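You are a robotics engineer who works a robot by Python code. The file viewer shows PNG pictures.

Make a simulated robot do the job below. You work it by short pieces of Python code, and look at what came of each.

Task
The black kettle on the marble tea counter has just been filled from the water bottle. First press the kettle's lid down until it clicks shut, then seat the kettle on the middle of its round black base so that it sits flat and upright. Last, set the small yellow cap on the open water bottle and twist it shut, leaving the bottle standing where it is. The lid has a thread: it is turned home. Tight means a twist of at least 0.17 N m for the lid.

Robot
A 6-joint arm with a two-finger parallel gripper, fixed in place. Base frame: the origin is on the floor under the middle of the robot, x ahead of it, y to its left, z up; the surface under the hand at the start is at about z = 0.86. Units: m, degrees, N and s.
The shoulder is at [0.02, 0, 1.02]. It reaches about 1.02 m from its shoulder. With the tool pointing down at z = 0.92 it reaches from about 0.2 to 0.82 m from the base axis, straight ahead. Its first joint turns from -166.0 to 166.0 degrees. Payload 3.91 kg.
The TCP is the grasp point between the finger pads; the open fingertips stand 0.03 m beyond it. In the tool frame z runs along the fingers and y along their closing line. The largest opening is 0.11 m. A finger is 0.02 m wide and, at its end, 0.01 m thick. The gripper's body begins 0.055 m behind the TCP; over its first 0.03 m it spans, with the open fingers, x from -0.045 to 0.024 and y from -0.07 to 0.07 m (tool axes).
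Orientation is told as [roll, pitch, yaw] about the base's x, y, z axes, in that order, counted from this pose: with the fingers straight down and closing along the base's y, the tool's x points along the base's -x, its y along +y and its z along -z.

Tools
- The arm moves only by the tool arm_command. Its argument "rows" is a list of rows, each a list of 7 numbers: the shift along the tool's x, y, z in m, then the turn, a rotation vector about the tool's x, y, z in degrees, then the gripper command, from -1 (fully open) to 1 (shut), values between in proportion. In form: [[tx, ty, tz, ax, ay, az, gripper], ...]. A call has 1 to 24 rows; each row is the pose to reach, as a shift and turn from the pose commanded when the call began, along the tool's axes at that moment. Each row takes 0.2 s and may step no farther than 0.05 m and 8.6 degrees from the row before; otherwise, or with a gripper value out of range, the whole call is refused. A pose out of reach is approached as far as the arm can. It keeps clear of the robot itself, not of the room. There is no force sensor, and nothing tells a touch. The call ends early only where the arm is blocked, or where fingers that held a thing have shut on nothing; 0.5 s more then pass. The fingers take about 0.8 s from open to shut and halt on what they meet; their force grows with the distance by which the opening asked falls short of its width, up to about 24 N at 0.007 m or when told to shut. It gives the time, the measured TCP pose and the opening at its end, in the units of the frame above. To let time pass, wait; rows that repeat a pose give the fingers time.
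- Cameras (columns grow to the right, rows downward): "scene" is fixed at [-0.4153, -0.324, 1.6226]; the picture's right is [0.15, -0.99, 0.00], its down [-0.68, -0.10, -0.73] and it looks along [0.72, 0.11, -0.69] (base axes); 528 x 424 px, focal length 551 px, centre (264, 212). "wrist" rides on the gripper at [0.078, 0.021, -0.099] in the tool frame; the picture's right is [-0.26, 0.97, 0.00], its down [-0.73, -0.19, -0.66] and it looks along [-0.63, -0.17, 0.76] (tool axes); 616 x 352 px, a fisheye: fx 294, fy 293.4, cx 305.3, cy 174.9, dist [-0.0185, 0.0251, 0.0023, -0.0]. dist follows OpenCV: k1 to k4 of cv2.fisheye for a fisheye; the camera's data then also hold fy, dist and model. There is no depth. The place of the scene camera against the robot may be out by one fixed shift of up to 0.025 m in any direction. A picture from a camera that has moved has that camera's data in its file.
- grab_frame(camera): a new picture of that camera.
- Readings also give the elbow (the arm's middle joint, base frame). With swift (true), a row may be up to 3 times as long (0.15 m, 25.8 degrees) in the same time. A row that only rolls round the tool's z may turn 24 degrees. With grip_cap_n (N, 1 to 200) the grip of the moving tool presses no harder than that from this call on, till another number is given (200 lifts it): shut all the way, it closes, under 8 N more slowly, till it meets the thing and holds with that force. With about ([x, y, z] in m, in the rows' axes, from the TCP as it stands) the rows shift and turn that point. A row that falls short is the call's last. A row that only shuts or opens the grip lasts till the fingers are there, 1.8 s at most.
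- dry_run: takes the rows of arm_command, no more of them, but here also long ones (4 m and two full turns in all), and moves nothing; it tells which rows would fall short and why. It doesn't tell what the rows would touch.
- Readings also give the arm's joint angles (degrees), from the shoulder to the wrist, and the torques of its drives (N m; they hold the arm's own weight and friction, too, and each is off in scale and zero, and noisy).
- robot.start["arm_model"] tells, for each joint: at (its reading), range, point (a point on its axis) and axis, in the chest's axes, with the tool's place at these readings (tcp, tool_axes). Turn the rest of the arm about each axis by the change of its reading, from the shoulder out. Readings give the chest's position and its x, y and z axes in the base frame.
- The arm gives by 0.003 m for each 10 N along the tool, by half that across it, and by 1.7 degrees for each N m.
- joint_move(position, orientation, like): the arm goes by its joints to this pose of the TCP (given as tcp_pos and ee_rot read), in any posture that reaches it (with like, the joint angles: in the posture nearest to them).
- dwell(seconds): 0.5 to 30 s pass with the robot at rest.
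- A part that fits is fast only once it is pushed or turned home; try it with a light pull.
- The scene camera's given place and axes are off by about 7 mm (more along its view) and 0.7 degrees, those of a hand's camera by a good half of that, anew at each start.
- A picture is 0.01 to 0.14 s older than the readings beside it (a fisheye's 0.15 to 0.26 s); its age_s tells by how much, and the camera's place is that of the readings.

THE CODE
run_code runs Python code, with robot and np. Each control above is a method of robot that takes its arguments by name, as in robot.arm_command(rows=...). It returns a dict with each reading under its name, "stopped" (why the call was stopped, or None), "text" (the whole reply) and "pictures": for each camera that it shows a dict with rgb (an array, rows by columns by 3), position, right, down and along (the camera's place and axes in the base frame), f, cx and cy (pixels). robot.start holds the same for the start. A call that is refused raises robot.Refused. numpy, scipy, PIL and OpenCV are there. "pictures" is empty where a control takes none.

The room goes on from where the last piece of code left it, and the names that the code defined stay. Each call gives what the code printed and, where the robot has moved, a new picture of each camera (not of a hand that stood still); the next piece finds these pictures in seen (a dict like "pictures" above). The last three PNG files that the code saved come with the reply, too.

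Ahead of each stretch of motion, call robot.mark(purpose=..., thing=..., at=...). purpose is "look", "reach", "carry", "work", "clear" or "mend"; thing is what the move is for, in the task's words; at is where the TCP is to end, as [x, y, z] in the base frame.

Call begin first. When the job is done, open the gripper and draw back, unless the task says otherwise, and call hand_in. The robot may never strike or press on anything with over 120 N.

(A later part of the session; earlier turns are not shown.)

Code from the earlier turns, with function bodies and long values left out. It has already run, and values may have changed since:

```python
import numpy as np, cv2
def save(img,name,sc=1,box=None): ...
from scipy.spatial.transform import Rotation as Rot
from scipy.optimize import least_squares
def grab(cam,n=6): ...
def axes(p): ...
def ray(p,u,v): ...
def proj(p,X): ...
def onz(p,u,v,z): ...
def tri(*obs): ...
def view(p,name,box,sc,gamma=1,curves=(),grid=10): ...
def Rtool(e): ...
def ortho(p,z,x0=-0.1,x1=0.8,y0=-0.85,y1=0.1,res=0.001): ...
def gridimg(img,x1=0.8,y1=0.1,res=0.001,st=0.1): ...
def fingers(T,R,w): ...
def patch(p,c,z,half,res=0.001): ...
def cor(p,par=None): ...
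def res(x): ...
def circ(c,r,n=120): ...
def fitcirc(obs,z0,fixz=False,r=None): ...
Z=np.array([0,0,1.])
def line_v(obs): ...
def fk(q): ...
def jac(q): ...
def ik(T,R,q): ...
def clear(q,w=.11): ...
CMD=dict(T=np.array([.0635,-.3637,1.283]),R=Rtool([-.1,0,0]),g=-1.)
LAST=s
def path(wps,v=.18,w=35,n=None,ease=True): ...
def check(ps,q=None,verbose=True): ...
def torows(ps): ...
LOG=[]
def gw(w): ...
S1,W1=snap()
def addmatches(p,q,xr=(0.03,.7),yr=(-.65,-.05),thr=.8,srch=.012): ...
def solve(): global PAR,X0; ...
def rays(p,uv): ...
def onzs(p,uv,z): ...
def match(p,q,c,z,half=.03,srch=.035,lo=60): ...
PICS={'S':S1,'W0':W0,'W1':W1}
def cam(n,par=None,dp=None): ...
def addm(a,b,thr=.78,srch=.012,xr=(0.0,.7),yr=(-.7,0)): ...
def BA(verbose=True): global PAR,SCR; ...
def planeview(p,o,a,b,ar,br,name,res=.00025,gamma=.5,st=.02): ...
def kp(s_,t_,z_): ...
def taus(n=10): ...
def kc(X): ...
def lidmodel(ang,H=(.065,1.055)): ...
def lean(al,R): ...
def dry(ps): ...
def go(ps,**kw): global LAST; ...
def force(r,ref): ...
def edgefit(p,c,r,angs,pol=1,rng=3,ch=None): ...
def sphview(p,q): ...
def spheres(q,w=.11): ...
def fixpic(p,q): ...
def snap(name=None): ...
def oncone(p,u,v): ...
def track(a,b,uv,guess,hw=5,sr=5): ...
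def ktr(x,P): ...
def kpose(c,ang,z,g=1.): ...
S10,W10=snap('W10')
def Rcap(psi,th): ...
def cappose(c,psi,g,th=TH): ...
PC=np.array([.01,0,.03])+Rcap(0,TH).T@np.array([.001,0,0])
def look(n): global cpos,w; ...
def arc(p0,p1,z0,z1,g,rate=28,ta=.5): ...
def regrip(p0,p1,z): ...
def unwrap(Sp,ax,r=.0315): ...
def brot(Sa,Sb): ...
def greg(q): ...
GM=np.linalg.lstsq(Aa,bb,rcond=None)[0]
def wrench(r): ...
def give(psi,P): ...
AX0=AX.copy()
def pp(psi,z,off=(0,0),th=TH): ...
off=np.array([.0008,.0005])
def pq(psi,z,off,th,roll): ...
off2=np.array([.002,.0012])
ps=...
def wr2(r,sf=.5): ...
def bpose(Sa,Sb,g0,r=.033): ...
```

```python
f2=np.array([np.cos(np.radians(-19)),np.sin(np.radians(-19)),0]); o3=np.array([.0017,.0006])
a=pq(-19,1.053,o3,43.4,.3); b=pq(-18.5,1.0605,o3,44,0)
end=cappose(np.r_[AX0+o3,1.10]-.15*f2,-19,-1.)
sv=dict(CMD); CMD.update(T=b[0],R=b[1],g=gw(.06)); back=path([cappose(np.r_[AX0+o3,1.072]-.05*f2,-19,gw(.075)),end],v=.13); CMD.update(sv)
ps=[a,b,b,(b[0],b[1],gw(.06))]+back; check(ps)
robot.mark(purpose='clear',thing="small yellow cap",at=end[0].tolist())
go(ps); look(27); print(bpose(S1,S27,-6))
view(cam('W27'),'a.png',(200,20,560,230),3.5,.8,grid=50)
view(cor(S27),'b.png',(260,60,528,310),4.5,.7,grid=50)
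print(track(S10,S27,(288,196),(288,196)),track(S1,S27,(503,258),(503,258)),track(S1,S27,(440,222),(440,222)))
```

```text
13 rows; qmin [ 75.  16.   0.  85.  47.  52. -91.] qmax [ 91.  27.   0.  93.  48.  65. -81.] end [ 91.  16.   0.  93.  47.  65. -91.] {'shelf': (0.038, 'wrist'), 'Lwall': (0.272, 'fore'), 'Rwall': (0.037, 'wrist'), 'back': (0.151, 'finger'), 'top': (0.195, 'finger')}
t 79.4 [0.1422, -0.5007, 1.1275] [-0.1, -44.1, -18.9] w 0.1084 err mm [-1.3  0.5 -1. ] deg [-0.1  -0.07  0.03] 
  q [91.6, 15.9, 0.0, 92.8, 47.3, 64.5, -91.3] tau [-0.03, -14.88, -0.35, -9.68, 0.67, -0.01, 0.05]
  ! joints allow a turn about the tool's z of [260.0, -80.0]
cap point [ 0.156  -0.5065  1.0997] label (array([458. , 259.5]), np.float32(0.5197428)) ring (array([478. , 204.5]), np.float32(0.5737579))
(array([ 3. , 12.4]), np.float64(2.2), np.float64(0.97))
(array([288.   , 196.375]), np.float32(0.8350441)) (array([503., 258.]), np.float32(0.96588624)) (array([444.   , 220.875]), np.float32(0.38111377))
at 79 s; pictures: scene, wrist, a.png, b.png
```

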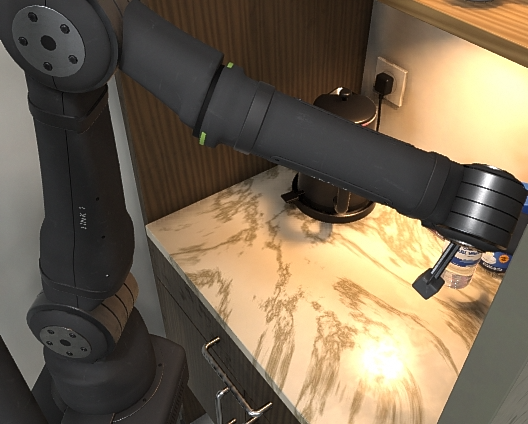

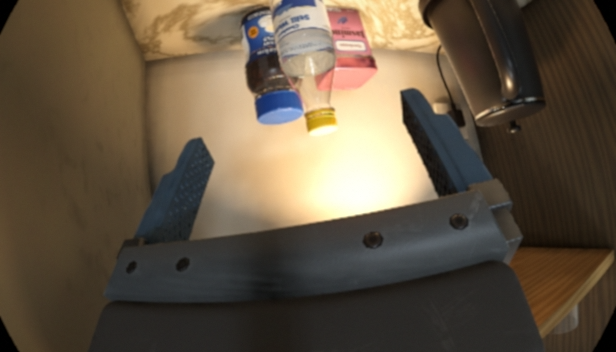

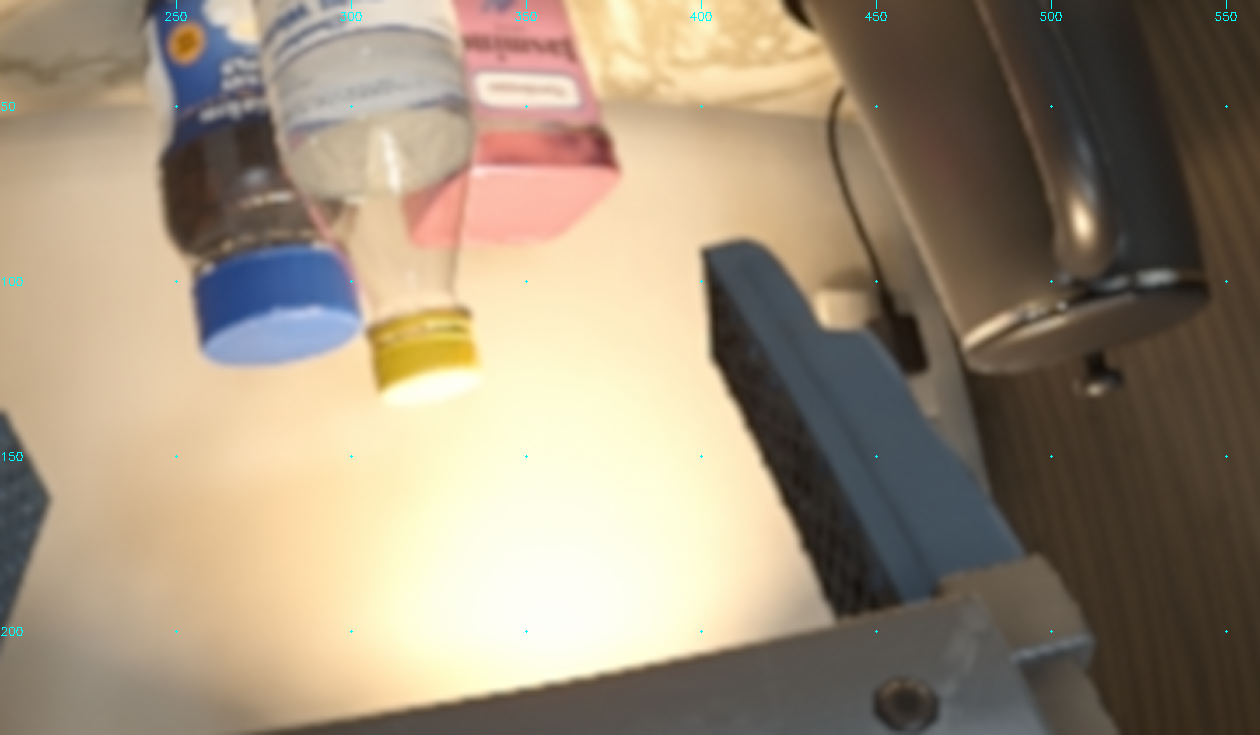

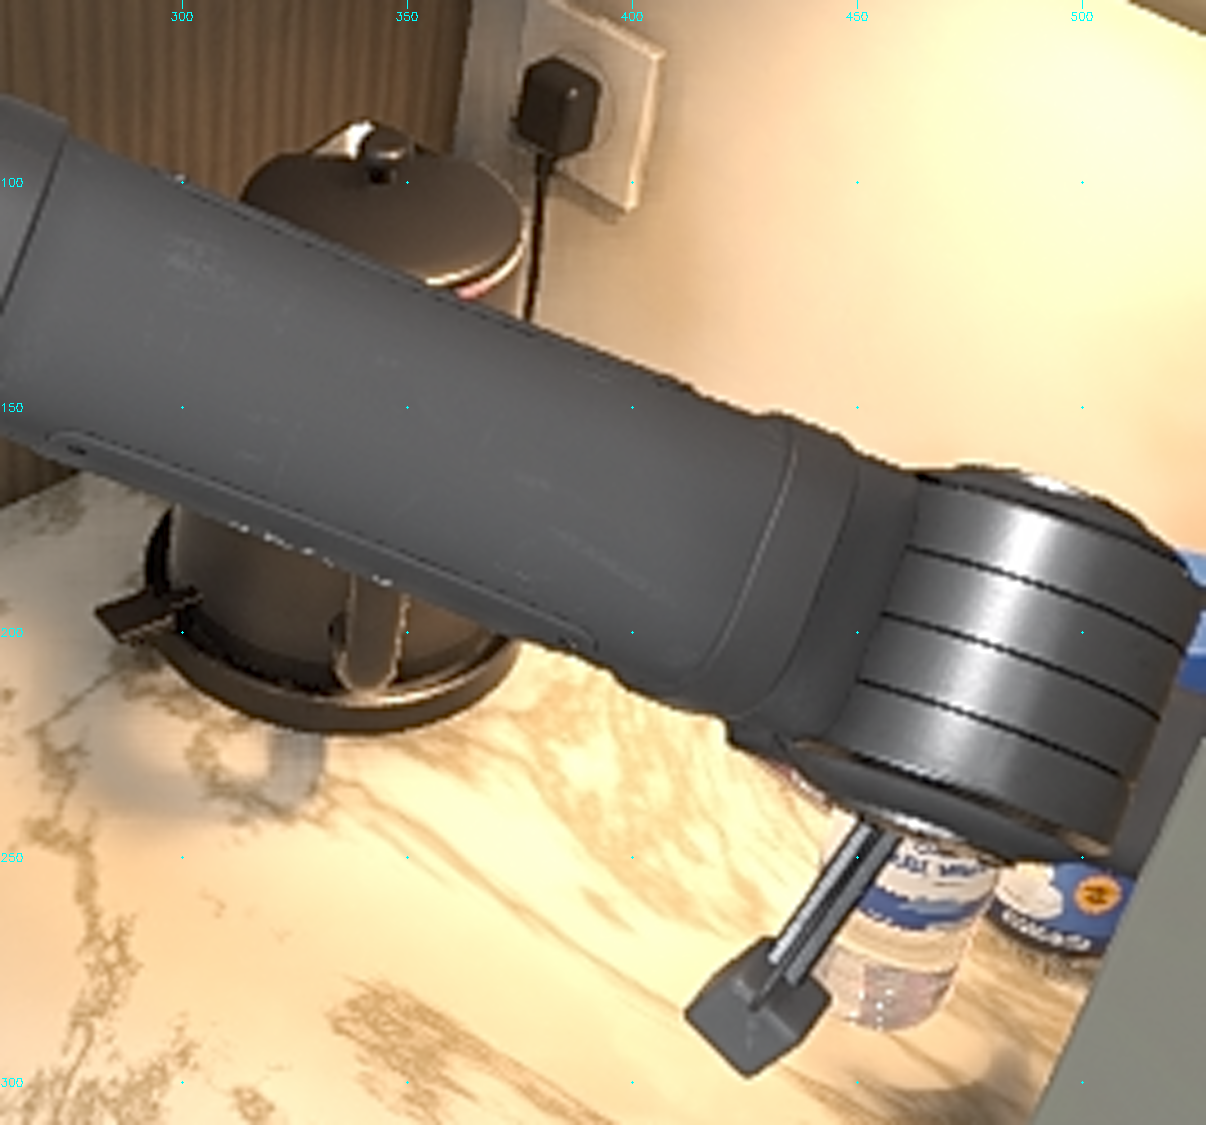

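Request:
hand_in()

```text
Handed in.
```

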